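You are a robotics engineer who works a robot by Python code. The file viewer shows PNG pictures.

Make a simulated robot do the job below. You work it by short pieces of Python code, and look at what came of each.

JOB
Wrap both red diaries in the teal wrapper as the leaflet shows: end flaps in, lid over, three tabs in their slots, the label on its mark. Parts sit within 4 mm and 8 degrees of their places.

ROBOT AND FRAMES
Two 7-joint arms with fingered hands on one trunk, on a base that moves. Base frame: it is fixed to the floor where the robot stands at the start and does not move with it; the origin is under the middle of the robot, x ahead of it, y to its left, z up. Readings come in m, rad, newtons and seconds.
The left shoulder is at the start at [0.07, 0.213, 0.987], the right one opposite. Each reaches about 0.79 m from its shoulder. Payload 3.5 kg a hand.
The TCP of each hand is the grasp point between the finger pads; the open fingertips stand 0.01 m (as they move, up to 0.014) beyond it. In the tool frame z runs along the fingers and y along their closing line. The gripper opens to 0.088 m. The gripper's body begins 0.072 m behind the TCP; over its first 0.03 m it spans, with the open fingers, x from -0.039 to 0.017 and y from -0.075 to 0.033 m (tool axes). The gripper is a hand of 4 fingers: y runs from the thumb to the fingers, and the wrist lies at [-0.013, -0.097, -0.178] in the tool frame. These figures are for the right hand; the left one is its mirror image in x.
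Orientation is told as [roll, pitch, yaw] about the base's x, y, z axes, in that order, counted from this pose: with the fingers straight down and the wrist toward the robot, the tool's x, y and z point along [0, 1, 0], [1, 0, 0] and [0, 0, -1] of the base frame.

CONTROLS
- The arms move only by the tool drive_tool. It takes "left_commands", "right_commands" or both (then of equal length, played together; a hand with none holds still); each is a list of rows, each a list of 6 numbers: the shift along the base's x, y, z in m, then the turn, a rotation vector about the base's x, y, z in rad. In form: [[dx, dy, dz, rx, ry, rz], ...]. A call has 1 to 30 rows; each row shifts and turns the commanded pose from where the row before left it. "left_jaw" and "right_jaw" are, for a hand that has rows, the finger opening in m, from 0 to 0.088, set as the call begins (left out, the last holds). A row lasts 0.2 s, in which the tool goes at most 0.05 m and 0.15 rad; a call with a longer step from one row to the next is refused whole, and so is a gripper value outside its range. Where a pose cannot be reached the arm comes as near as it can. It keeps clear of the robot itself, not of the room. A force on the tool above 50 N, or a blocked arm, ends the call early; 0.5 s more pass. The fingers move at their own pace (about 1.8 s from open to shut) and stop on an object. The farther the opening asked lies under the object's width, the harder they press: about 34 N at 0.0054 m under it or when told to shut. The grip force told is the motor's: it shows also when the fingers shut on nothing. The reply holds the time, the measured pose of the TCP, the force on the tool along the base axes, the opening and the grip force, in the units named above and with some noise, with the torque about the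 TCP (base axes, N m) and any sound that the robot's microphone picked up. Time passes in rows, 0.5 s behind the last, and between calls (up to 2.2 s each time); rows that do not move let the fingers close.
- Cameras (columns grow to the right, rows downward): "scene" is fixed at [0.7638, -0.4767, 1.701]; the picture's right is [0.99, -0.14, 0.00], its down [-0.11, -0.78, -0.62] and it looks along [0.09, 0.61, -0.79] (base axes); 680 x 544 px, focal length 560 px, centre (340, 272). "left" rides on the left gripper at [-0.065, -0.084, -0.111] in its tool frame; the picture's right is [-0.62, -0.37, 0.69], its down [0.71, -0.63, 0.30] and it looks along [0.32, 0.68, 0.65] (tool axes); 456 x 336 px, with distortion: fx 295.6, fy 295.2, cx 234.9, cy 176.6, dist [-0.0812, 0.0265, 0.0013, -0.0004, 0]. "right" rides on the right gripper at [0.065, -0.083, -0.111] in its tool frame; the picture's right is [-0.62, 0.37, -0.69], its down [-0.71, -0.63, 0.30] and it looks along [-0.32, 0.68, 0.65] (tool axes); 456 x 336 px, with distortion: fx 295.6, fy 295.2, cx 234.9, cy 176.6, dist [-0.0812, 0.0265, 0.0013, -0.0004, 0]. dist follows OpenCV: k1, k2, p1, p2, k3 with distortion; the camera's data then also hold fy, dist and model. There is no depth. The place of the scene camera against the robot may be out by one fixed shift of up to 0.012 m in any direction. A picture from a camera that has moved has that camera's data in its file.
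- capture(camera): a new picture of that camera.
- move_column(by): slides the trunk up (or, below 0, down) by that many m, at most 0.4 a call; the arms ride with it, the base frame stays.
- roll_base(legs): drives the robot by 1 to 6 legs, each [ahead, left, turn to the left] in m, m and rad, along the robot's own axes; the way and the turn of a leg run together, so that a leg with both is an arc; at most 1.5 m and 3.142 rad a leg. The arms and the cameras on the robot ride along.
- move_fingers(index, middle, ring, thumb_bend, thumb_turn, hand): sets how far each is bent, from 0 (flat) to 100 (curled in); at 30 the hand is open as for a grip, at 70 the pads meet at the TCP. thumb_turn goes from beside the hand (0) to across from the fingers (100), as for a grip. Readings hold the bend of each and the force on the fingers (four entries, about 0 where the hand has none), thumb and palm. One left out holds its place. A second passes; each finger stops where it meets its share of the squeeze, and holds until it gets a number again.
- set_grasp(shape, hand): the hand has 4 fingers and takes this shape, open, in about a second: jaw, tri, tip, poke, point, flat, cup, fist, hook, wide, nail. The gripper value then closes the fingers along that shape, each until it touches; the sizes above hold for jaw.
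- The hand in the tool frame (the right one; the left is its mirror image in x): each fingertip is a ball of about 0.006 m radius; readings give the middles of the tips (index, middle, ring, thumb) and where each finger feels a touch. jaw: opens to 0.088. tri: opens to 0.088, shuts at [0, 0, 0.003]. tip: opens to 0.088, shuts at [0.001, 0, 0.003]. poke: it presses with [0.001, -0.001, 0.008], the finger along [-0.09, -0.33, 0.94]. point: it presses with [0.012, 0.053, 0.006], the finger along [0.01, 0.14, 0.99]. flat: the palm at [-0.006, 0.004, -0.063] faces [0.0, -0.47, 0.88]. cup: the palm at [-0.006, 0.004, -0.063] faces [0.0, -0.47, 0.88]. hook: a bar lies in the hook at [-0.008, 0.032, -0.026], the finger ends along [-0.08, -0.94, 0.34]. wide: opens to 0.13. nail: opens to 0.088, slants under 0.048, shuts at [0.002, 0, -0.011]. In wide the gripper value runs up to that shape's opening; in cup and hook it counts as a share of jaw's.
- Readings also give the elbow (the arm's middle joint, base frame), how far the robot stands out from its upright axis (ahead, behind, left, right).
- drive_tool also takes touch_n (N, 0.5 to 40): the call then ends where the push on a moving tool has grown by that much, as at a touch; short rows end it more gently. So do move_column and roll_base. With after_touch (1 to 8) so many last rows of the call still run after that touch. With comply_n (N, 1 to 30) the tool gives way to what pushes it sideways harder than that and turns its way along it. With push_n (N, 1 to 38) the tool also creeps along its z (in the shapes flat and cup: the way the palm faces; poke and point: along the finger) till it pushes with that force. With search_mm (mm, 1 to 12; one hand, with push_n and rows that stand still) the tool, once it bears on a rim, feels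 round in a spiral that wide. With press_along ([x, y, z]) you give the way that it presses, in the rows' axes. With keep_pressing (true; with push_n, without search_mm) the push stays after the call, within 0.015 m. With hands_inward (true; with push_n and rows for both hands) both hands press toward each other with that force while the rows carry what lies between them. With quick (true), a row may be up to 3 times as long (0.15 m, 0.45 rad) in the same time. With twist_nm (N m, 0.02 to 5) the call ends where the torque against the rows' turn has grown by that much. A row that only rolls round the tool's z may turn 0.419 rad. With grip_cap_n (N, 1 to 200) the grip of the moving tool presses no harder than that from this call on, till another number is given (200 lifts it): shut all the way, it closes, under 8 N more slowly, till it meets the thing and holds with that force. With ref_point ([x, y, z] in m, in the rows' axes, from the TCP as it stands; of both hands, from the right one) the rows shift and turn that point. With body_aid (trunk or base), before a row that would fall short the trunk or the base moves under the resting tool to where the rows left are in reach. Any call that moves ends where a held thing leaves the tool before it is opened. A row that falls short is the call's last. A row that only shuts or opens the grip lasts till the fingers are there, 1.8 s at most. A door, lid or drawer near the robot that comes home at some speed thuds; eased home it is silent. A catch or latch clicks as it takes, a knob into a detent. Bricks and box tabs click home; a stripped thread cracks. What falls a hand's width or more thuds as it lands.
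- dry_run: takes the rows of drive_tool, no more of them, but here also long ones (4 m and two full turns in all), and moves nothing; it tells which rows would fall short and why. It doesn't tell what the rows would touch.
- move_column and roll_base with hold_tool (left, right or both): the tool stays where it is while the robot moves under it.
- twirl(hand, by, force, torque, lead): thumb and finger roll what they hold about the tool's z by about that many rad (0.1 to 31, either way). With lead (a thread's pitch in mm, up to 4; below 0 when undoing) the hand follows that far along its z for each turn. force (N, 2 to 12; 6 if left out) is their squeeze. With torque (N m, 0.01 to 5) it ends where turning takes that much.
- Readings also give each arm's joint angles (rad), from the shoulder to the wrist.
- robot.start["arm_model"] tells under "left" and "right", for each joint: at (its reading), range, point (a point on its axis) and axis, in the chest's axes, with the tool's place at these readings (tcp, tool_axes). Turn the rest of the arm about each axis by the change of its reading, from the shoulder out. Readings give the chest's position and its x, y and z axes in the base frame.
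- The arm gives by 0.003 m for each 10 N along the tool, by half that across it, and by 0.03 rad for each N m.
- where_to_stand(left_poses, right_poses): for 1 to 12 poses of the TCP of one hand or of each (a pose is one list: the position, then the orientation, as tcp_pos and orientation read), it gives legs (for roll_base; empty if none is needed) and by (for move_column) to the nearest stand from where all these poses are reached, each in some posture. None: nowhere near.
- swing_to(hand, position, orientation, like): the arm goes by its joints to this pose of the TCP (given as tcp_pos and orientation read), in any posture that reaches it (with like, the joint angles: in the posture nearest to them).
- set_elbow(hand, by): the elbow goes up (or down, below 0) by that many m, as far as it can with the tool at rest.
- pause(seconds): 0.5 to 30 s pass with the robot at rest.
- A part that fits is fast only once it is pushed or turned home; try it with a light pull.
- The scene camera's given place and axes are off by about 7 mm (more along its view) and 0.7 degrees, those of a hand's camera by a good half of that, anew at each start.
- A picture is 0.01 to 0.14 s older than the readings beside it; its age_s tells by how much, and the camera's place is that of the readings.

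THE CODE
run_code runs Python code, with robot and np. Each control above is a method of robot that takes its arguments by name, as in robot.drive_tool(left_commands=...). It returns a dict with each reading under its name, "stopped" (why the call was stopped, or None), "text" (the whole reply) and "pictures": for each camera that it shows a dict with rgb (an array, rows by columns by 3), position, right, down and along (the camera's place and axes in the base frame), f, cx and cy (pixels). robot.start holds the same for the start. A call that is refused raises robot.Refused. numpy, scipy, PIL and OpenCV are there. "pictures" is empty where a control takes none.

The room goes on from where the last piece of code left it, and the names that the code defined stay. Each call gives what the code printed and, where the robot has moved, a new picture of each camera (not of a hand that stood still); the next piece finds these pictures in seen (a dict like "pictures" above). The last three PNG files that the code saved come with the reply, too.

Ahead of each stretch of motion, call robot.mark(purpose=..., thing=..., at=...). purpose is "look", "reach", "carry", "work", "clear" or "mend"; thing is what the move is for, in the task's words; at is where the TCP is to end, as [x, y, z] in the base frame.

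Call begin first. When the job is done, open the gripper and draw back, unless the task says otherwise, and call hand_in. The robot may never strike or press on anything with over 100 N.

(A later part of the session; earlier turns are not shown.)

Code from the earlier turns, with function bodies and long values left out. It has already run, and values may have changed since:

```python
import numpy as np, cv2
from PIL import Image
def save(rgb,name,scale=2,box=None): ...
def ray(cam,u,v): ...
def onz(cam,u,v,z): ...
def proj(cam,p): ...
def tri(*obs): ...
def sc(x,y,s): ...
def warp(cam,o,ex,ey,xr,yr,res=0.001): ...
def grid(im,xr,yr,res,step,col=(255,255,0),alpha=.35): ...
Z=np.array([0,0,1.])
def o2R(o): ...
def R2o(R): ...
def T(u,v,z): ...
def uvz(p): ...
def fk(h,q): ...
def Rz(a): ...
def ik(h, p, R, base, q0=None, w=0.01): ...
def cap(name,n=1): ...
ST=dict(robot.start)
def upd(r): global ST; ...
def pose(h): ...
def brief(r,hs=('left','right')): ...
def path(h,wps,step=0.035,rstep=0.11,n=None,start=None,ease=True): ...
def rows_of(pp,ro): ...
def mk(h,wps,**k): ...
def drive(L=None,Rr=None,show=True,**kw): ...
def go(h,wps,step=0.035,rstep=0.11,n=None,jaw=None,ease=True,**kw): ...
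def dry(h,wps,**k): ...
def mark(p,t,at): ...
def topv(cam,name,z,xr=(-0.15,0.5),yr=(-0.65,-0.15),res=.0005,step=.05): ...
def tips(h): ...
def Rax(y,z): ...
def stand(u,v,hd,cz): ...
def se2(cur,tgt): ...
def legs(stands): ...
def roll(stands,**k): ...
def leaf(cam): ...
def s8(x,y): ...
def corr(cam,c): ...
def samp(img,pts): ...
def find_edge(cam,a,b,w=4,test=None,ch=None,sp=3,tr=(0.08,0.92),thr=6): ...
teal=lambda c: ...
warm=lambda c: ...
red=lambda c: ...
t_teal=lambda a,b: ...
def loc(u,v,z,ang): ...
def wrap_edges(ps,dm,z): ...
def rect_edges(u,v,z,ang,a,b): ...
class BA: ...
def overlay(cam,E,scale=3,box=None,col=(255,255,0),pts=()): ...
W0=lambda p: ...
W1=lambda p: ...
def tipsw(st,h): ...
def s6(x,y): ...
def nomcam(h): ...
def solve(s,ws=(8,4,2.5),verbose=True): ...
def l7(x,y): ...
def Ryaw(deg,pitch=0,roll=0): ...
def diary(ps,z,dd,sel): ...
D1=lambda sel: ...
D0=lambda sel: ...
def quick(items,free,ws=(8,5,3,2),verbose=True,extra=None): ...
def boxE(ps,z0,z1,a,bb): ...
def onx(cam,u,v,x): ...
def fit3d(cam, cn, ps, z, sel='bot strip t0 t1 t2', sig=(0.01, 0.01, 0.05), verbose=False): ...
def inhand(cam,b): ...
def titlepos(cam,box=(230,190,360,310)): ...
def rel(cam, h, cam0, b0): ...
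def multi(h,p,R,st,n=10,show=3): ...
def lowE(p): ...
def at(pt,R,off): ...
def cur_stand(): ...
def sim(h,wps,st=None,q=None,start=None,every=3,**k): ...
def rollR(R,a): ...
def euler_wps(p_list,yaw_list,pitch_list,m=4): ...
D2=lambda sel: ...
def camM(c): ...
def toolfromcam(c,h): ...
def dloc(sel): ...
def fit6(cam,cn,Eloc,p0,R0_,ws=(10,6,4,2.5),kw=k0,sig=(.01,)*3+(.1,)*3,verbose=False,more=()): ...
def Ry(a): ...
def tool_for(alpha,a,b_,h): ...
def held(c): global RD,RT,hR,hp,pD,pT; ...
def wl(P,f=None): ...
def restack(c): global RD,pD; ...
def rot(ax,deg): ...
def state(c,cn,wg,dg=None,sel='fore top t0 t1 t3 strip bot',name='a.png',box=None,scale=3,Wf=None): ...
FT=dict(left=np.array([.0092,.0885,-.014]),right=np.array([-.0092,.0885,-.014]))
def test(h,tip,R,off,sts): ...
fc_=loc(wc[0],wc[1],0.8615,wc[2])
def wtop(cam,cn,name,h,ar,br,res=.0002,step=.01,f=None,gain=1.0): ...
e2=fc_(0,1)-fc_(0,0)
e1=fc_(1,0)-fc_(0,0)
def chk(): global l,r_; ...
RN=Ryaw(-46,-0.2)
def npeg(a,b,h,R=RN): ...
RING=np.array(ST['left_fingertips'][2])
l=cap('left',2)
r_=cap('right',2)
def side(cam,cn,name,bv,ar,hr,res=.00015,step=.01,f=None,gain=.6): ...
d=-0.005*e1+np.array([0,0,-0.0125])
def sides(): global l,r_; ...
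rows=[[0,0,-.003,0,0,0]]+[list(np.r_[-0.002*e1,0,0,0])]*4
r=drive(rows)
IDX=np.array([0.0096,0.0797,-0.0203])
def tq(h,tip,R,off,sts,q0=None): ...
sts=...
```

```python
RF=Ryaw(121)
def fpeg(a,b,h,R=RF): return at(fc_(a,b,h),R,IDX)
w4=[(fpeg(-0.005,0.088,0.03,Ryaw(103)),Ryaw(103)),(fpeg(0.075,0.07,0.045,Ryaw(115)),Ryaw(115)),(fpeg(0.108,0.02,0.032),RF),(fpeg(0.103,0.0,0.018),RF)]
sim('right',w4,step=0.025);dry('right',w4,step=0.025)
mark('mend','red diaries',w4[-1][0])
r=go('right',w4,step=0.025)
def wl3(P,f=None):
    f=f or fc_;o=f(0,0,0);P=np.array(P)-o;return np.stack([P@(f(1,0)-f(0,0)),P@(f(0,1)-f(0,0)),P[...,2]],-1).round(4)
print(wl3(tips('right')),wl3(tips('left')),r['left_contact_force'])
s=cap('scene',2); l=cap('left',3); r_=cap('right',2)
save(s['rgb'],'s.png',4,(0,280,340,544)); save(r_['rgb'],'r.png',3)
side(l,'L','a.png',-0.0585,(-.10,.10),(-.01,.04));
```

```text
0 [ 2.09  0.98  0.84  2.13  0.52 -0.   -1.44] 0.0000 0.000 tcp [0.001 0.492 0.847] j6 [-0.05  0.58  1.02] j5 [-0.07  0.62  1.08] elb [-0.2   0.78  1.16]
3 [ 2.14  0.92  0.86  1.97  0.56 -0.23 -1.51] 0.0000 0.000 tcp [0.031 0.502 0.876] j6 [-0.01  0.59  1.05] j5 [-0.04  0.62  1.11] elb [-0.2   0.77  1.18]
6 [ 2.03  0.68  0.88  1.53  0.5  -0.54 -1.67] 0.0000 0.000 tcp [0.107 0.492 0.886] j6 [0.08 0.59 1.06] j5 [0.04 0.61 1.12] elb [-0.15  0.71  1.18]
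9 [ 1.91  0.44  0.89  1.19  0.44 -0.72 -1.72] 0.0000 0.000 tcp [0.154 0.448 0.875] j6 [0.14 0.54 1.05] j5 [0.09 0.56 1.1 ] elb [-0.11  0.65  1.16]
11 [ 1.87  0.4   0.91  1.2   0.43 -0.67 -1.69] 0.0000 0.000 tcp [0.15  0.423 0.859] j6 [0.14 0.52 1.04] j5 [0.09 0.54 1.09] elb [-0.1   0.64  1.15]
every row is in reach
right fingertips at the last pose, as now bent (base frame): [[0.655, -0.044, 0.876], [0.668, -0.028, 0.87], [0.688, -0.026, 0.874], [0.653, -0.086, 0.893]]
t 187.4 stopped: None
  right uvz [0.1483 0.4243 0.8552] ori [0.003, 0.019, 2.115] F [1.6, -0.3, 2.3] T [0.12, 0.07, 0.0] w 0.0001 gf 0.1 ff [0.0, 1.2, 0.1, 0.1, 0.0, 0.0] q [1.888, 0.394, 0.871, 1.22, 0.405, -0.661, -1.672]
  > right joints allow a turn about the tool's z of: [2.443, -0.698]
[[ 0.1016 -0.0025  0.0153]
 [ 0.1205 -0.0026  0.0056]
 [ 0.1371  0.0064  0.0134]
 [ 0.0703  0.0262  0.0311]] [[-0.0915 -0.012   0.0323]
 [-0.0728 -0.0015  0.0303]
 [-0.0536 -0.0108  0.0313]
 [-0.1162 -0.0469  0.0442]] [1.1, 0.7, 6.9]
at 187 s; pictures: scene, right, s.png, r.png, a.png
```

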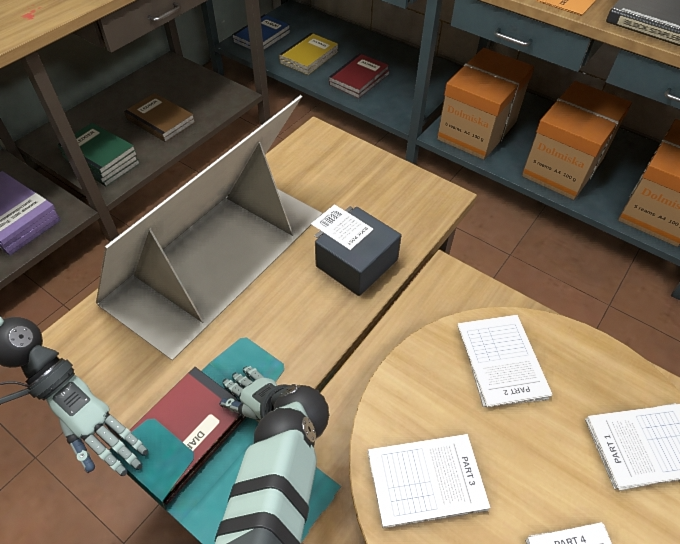

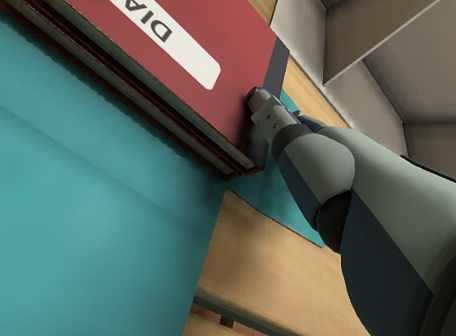

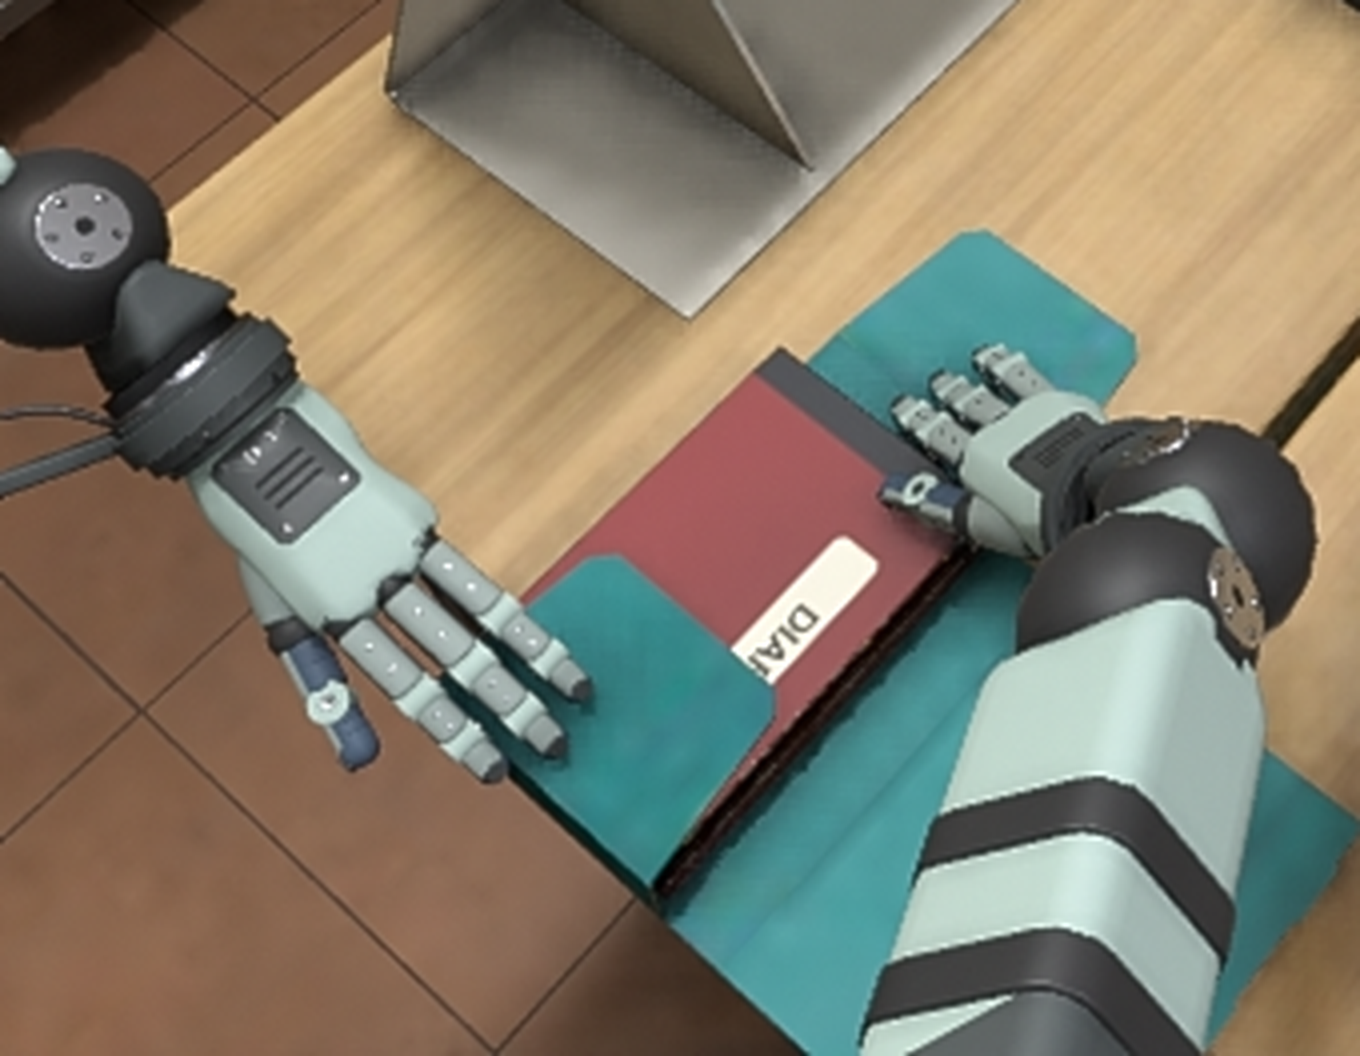

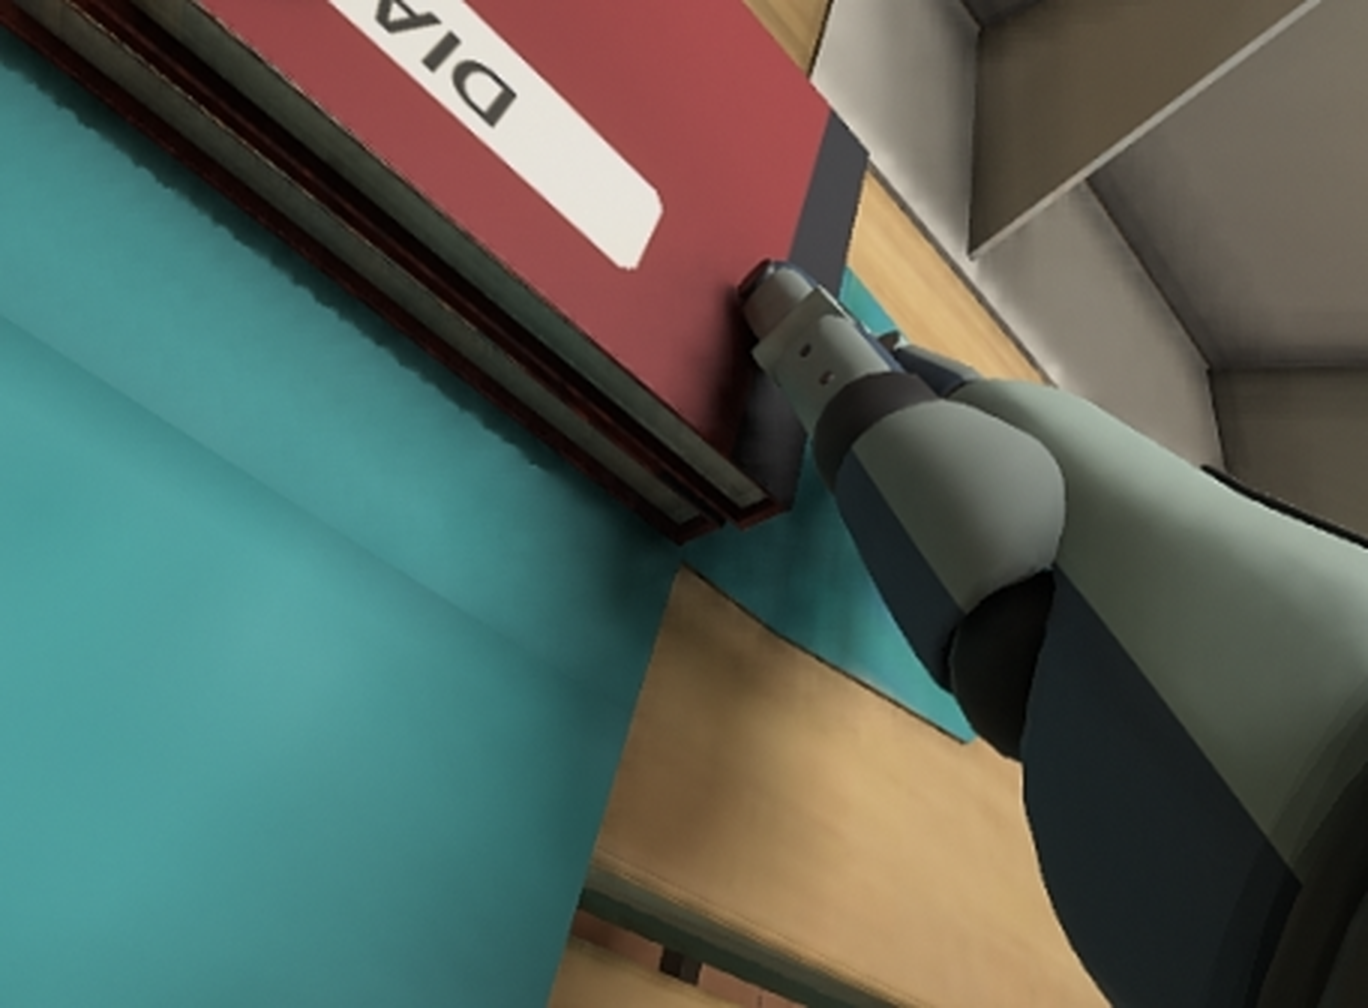

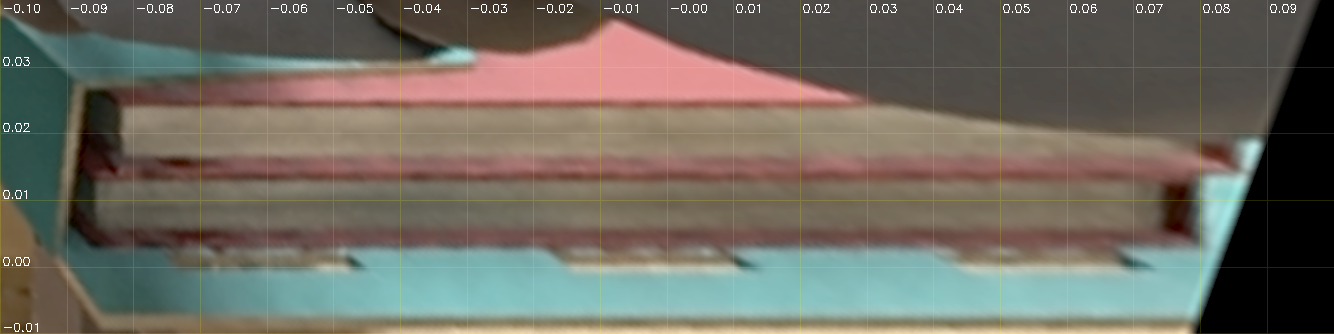

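```python
mark('mend','red diaries',pose('right')[0]-0.009*e1+[0,0,.003])
rows=[list(np.r_[-0.002*e1+[0,0,.003],0,0,0])]+[list(np.r_[-0.00175*e1,0,0,0])]*4
r=drive(None,rows)
print(wl3(tips('right')),wl3(tips('left')),r['left_contact_force'],r.get('right_touch'))
l=cap('left',3); r_=cap('right',3)
A=side(l,'L',None,-0.0585,(-.10,.10),(-.01,.04));B=side(r_,'R',None,0.057,(-.10,.10),(-.01,.04))
Image.fromarray(np.vstack([A,B])).save('a.png')
```

```text
t 188.9 stopped: None
  right uvz [0.1402 0.4238 0.8579] ori [0.005, 0.021, 2.112] F [1.6, 1.1, -0.3] T [-0.02, 0.04, -0.09] w 0.0808 gf 0.0 ff [1.6, 0.0, 0.1, 0.1, 0.0, 0.0] q [1.899, 0.426, 0.909, 1.276, 0.454, -0.627, -1.686]
  > right joints allow a turn about the tool's z of: [2.443, -0.873]
[[ 0.0939 -0.001   0.0155]
 [ 0.1127 -0.0017  0.0069]
 [ 0.1293  0.0061  0.0158]
 [ 0.0625  0.0256  0.0338]] [[-0.0916 -0.0122  0.0328]
 [-0.0727 -0.0033  0.0308]
 [-0.0546 -0.0101  0.033 ]
 [-0.1162 -0.0472  0.0446]] [1.6, 0.1, 6.9] [[0.0138, 0.0697, -0.0301], None, None, None]
at 189 s; pictures: scene, right, a.png
```

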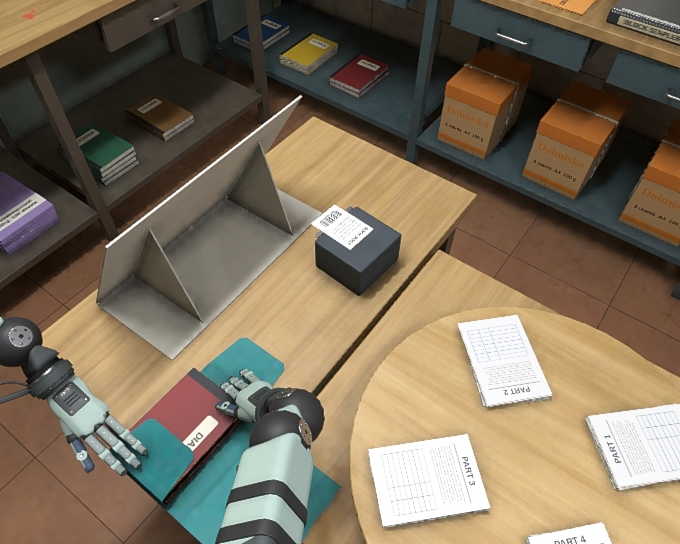

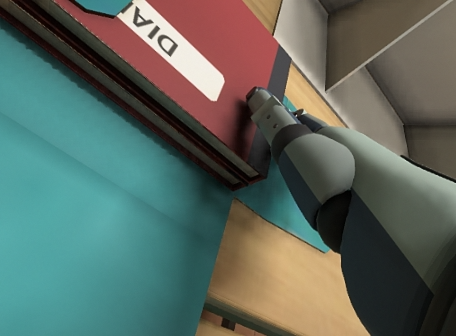

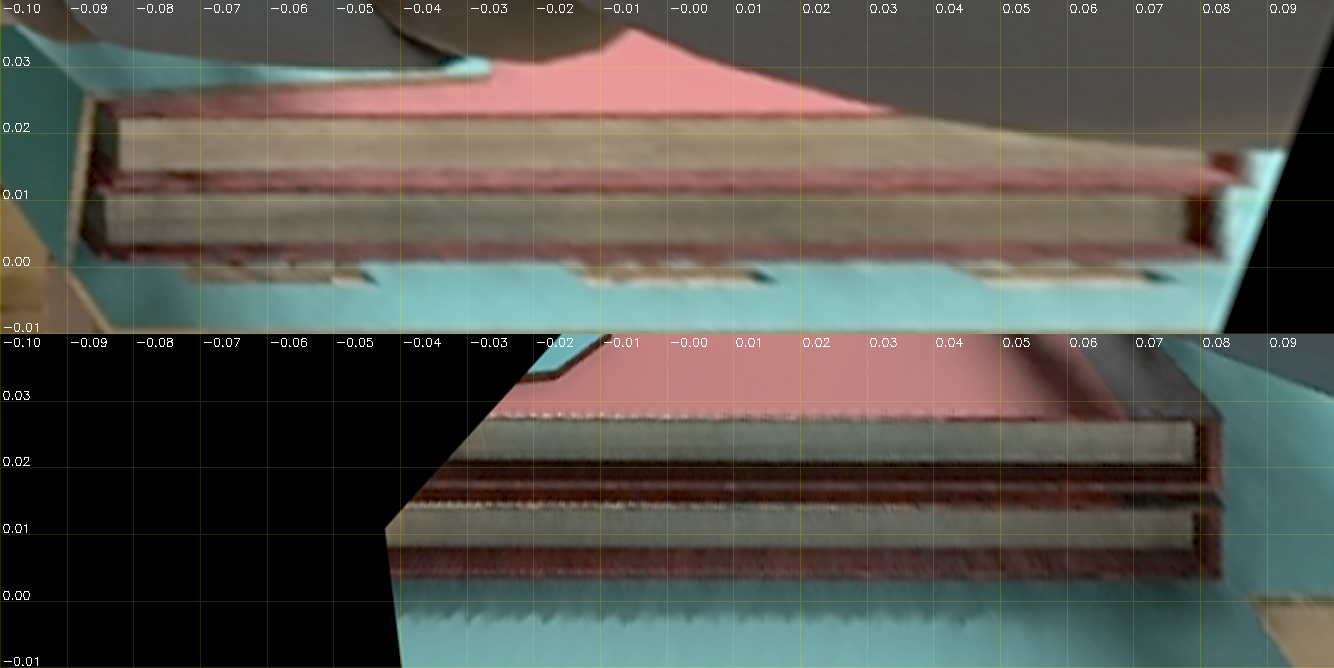

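```python
def rel(h,ds,step=0.02,n=None,Rs=None,rstep=0.11,ease=True):
    p,R=pose(h);w=[(p+d[0]*e1+d[1]*e2+d[2]*Z,R if Rs is None else Rs[i]) for i,d in enumerate(ds)]
    return mk(h,w,step=step,n=n,rstep=rstep,ease=ease),w[-1][0]
rows,pe=rel('right',[(0.02,0.015,0.007),(0.05,0.06,0.007),(0.061,0.081,0.0)],step=0.022)
print(robot.dry_run(right_commands=rows)['text'])
mark('reach','far end flap',pe)
r=drive(None,rows)
r=upd(robot.move_fingers(thumb_bend=0,hand='right'));brief(r)
print(wl3(tips('right')),ST['right_fingertips'],ST['right_bend'])
s=cap('scene',2); l=cap('left',2); r_=cap('right',2)
save(s['rgb'],'s.png',4,(0,280,340,544)); save(r_['rgb'],'r.png',3)
```

```text
every row is in reach
right fingertips at the last pose, as now bent (base frame): [[0.751, -0.068, 0.878], [0.764, -0.054, 0.869], [0.781, -0.048, 0.877], [0.746, -0.108, 0.896]]
t 190.6 stopped: None
  right uvz [0.2007 0.5076 0.857 ] ori [0.005, 0.021, 2.116] F [0.4, 0.5, 0.1] T [0.0, -0.02, -0.02] w 0.0808 gf 0.0 ff [0.0, 0.1, 0.0, 0.0, 0.0, 0.0] q [1.789, 0.339, 0.759, 0.761, 0.356, -1.012, -1.792]
  > right joints allow a turn about the tool's z of: [2.269, -0.175]
t 191.9 stopped: None
  left uvz [-0.0238  0.254   0.8563] ori [-0.001, -0.222, -0.798] F [0.8, 0.8, 8.3] T [-0.42, -0.49, 0.08] w 0.0806 gf 0.0 ff [0.0, 7.6, 0.0, 0.0, 0.1, 0.0] q [1.976, 0.822, 0.864, 1.984, 0.265, -0.436, -1.838]
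  right uvz [0.2007 0.5075 0.8572] ori [0.003, 0.021, 2.114] F [0.7, 1.5, -0.3] T [0.01, 0.01, 0.01] w 0.1311 gf 0.1 ff [0.0, 0.1, 0.0, 0.1, 0.0, 0.0] q [1.791, 0.339, 0.759, 0.761, 0.358, -1.011, -1.792]
[[0.1559 0.0815 0.0137]
 [0.1755 0.0781 0.0091]
 [0.1913 0.0885 0.0152]
 [0.052  0.17   0.067 ]] [[0.0094, 0.0811, -0.0197], [-0.009, 0.0889, -0.0153], [-0.0267, 0.0821, -0.0213], [0.0914, -0.0292, -0.0704]] [0.0, 0.0, 0.0, 12.0, 2.0]
at 192 s; pictures: scene, right, s.png, r.png
```

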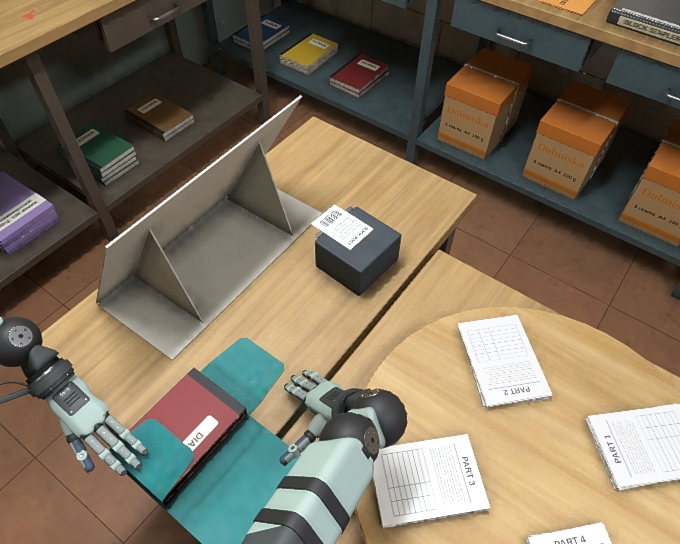

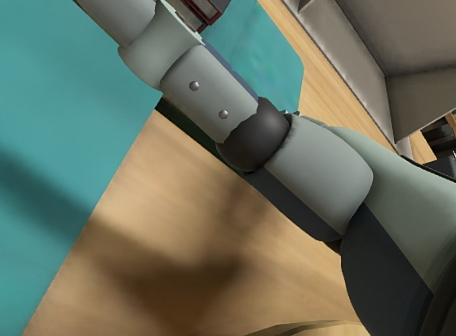

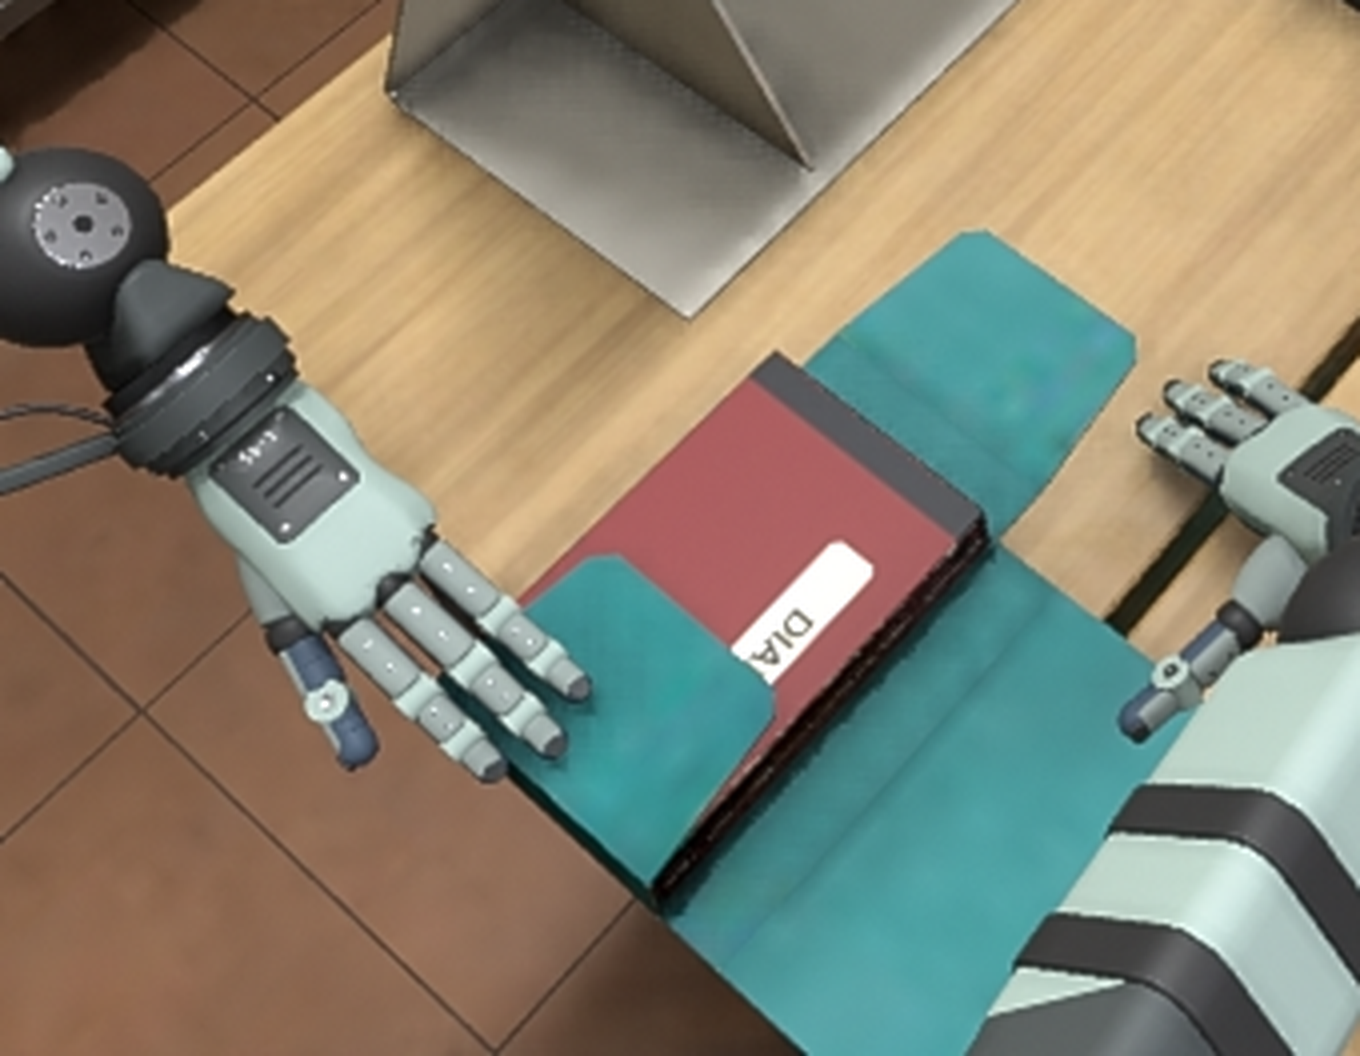

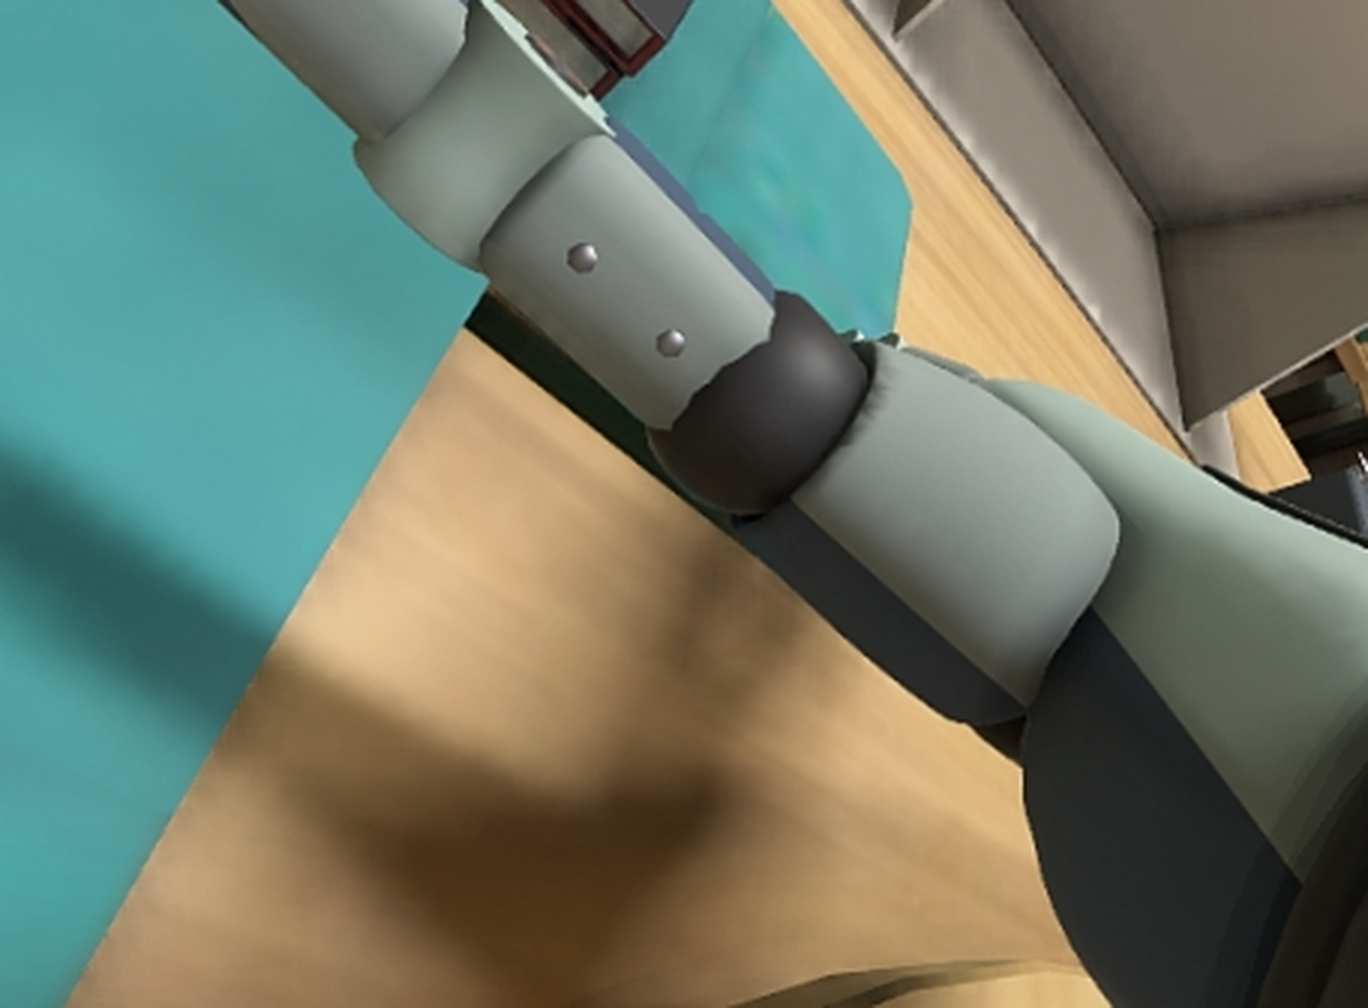

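```python
d=-0.004*e1+np.array([0,0,-0.003])
mark('work','far end flap',pose('left')[0]+d)
r=drive([list(np.r_[d*k,0,0,0]) for k in (.25,.25,.25,.25)])
print(wl3(tips('left')),wl3(tips('right')),ST['right_bend'],ST['right_finger forces'])
s=cap('scene',2); l=cap('left',3); r_=cap('right',2)
save(s['rgb'],'s.png',4,(0,280,340,544)); save(r_['rgb'],'r.png',2)
side(l,'L','a.png',-0.0585,(-.10,.10),(-.02,.05));
```

```text
t 193.2 stopped: None
  left uvz [-0.0278  0.2539  0.8524] ori [0.001, -0.221, -0.802] F [1.7, 0.1, 6.6] T [-0.38, -0.42, 0.07] w 0.0806 gf 0.1 ff [0.1, 7.0, 0.2, 0.1, 0.0, 0.0] q [1.972, 0.827, 0.859, 2.0, 0.262, -0.422, -1.845]
  > left joints allow a turn about the tool's z of: [1.92, -5.236]
[[-0.0959 -0.0123  0.029 ]
 [-0.0772 -0.0023  0.026 ]
 [-0.0597 -0.0099  0.0312]
 [-0.1204 -0.0474  0.0408]] [[0.1558 0.0816 0.0137]
 [0.1754 0.0781 0.0091]
 [0.1913 0.0886 0.0152]
 [0.0505 0.1764 0.0711]] [0.0, 0.0, 0.0, 10.0, 0.0] [0.1, 0.0, 0.1, 0.0, 0.0, 0.1]
at 193 s; pictures: scene, right, left, s.png, r.png, a.png
```

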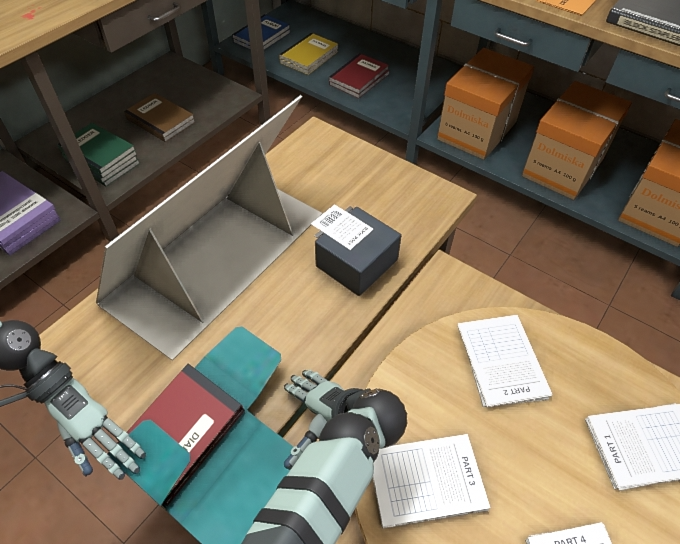

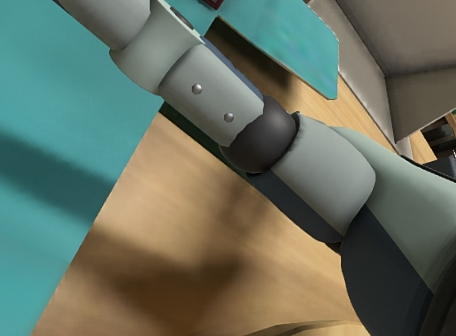

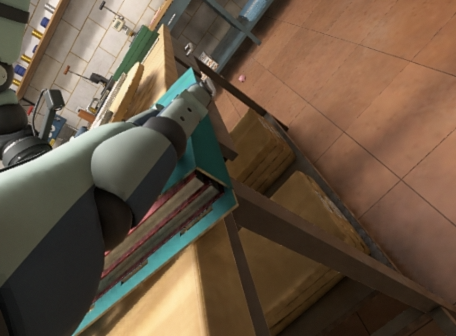

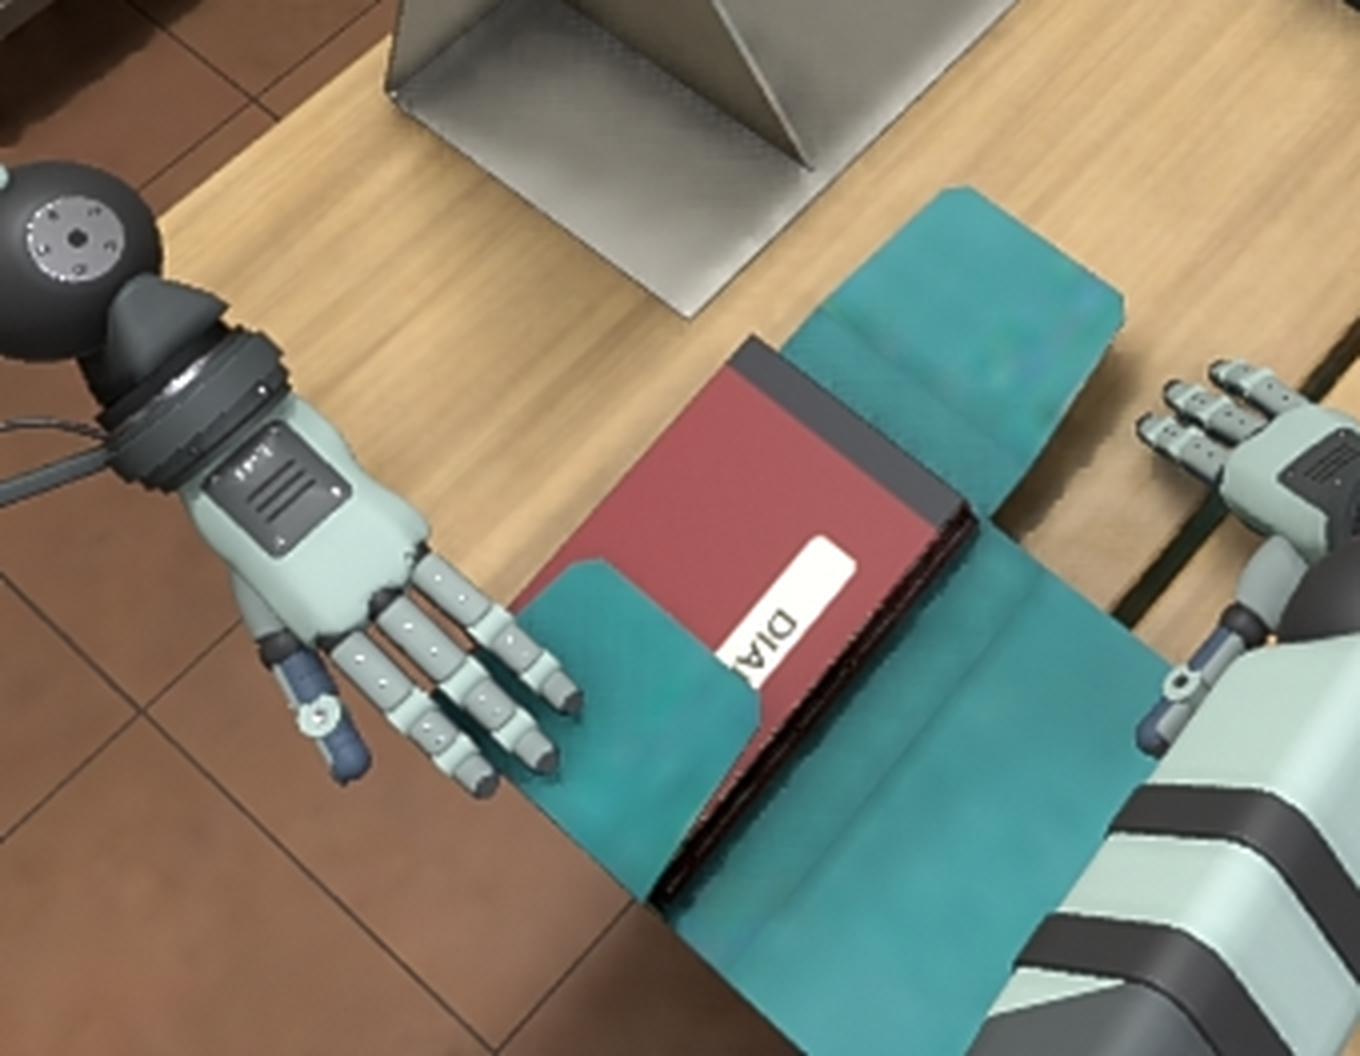

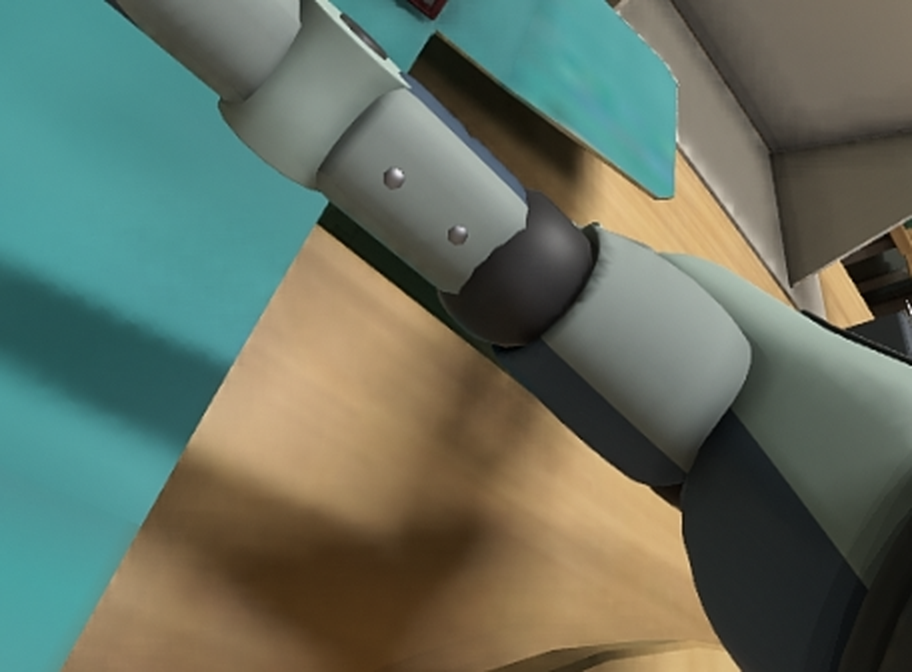

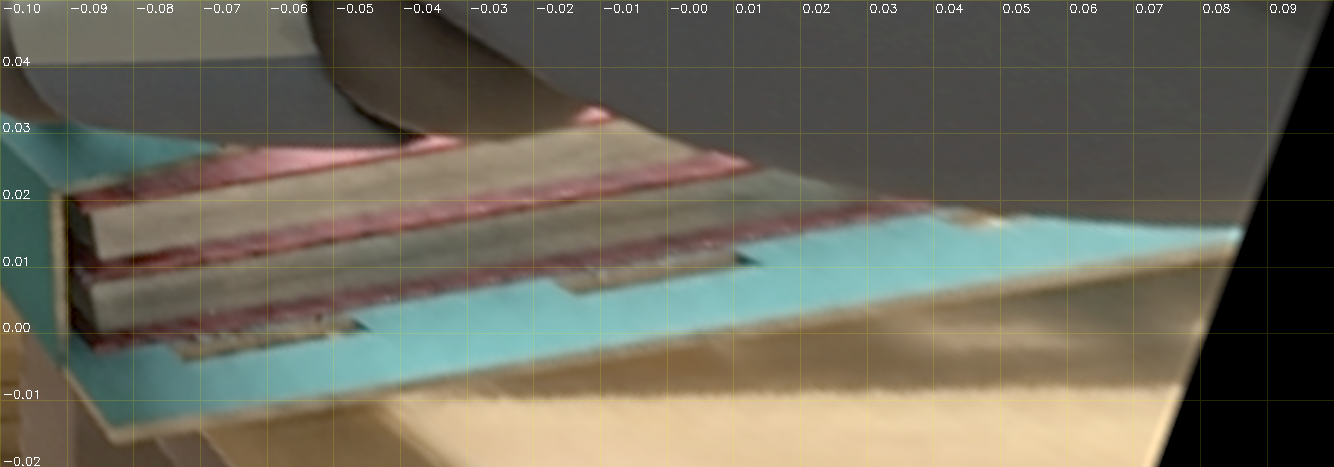

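```python
Rr_,pe=rel('right',[(-0.002,-0.052,0.002)],n=4)
Ll,ple=rel('left',[(0.004,0,0.007),(0.012,-0.002,0.012),(0.030,-0.008,0.012),(0.038,-0.01,0.009)],n=8)
mark('work','far end flap',pe)
r=drive([[0.]*6]*4+Ll,Rr_)
print(wl3(tips('left')),wl3(tips('right')),r.get('left_touch'),r.get('right_touch'))
s=cap('scene',2); l=cap('left',3); r_=cap('right',2)
save(s['rgb'],'s.png',4,(0,280,340,544)); save(r_['rgb'],'r.png',2)
side(l,'L','a.png',-0.0585,(-.10,.12),(-.02,.05));
```

```text
t 196.9 stopped: None
  left uvz [0.0095 0.2424 0.8588] ori [-0.005, -0.204, -0.801] F [-0.3, 0.9, 1.2] T [-0.08, -0.15, -0.01] w 0.0806 gf 0.1 ff [0.0, 1.5, 0.0, 0.0, 0.1, 0.0] q [1.976, 0.768, 0.859, 1.84, 0.267, -0.545, -1.845]
  right uvz [0.1991 0.4547 0.8603] ori [0.003, 0.021, 2.114] F [0.0, -0.8, 0.4] T [-0.05, 0.01, 0.02] w 0.1369 gf 0.1 ff [0.0, 0.0, 0.1, 0.1, 0.0, 0.1] q [1.799, 0.272, 0.796, 0.81, 0.365, -0.932, -1.721]
  > left joints allow a turn about the tool's z of: [2.094, -5.411]
  > right joints allow a turn about the tool's z of: [2.269, -0.175]
[[-0.0587 -0.0239  0.0342]
 [-0.0393 -0.0138  0.0309]
 [-0.0212 -0.0223  0.0341]
 [-0.0831 -0.0588  0.0467]] [[0.1522 0.0298 0.0184]
 [0.1728 0.0253 0.0122]
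 [0.1886 0.0357 0.0183]
 [0.0489 0.1247 0.0732]] [None, [0.0102, 0.088, -0.0112], None, None] None
at 197 s; pictures: scene, right, left, s.png, r.png, a.png
```

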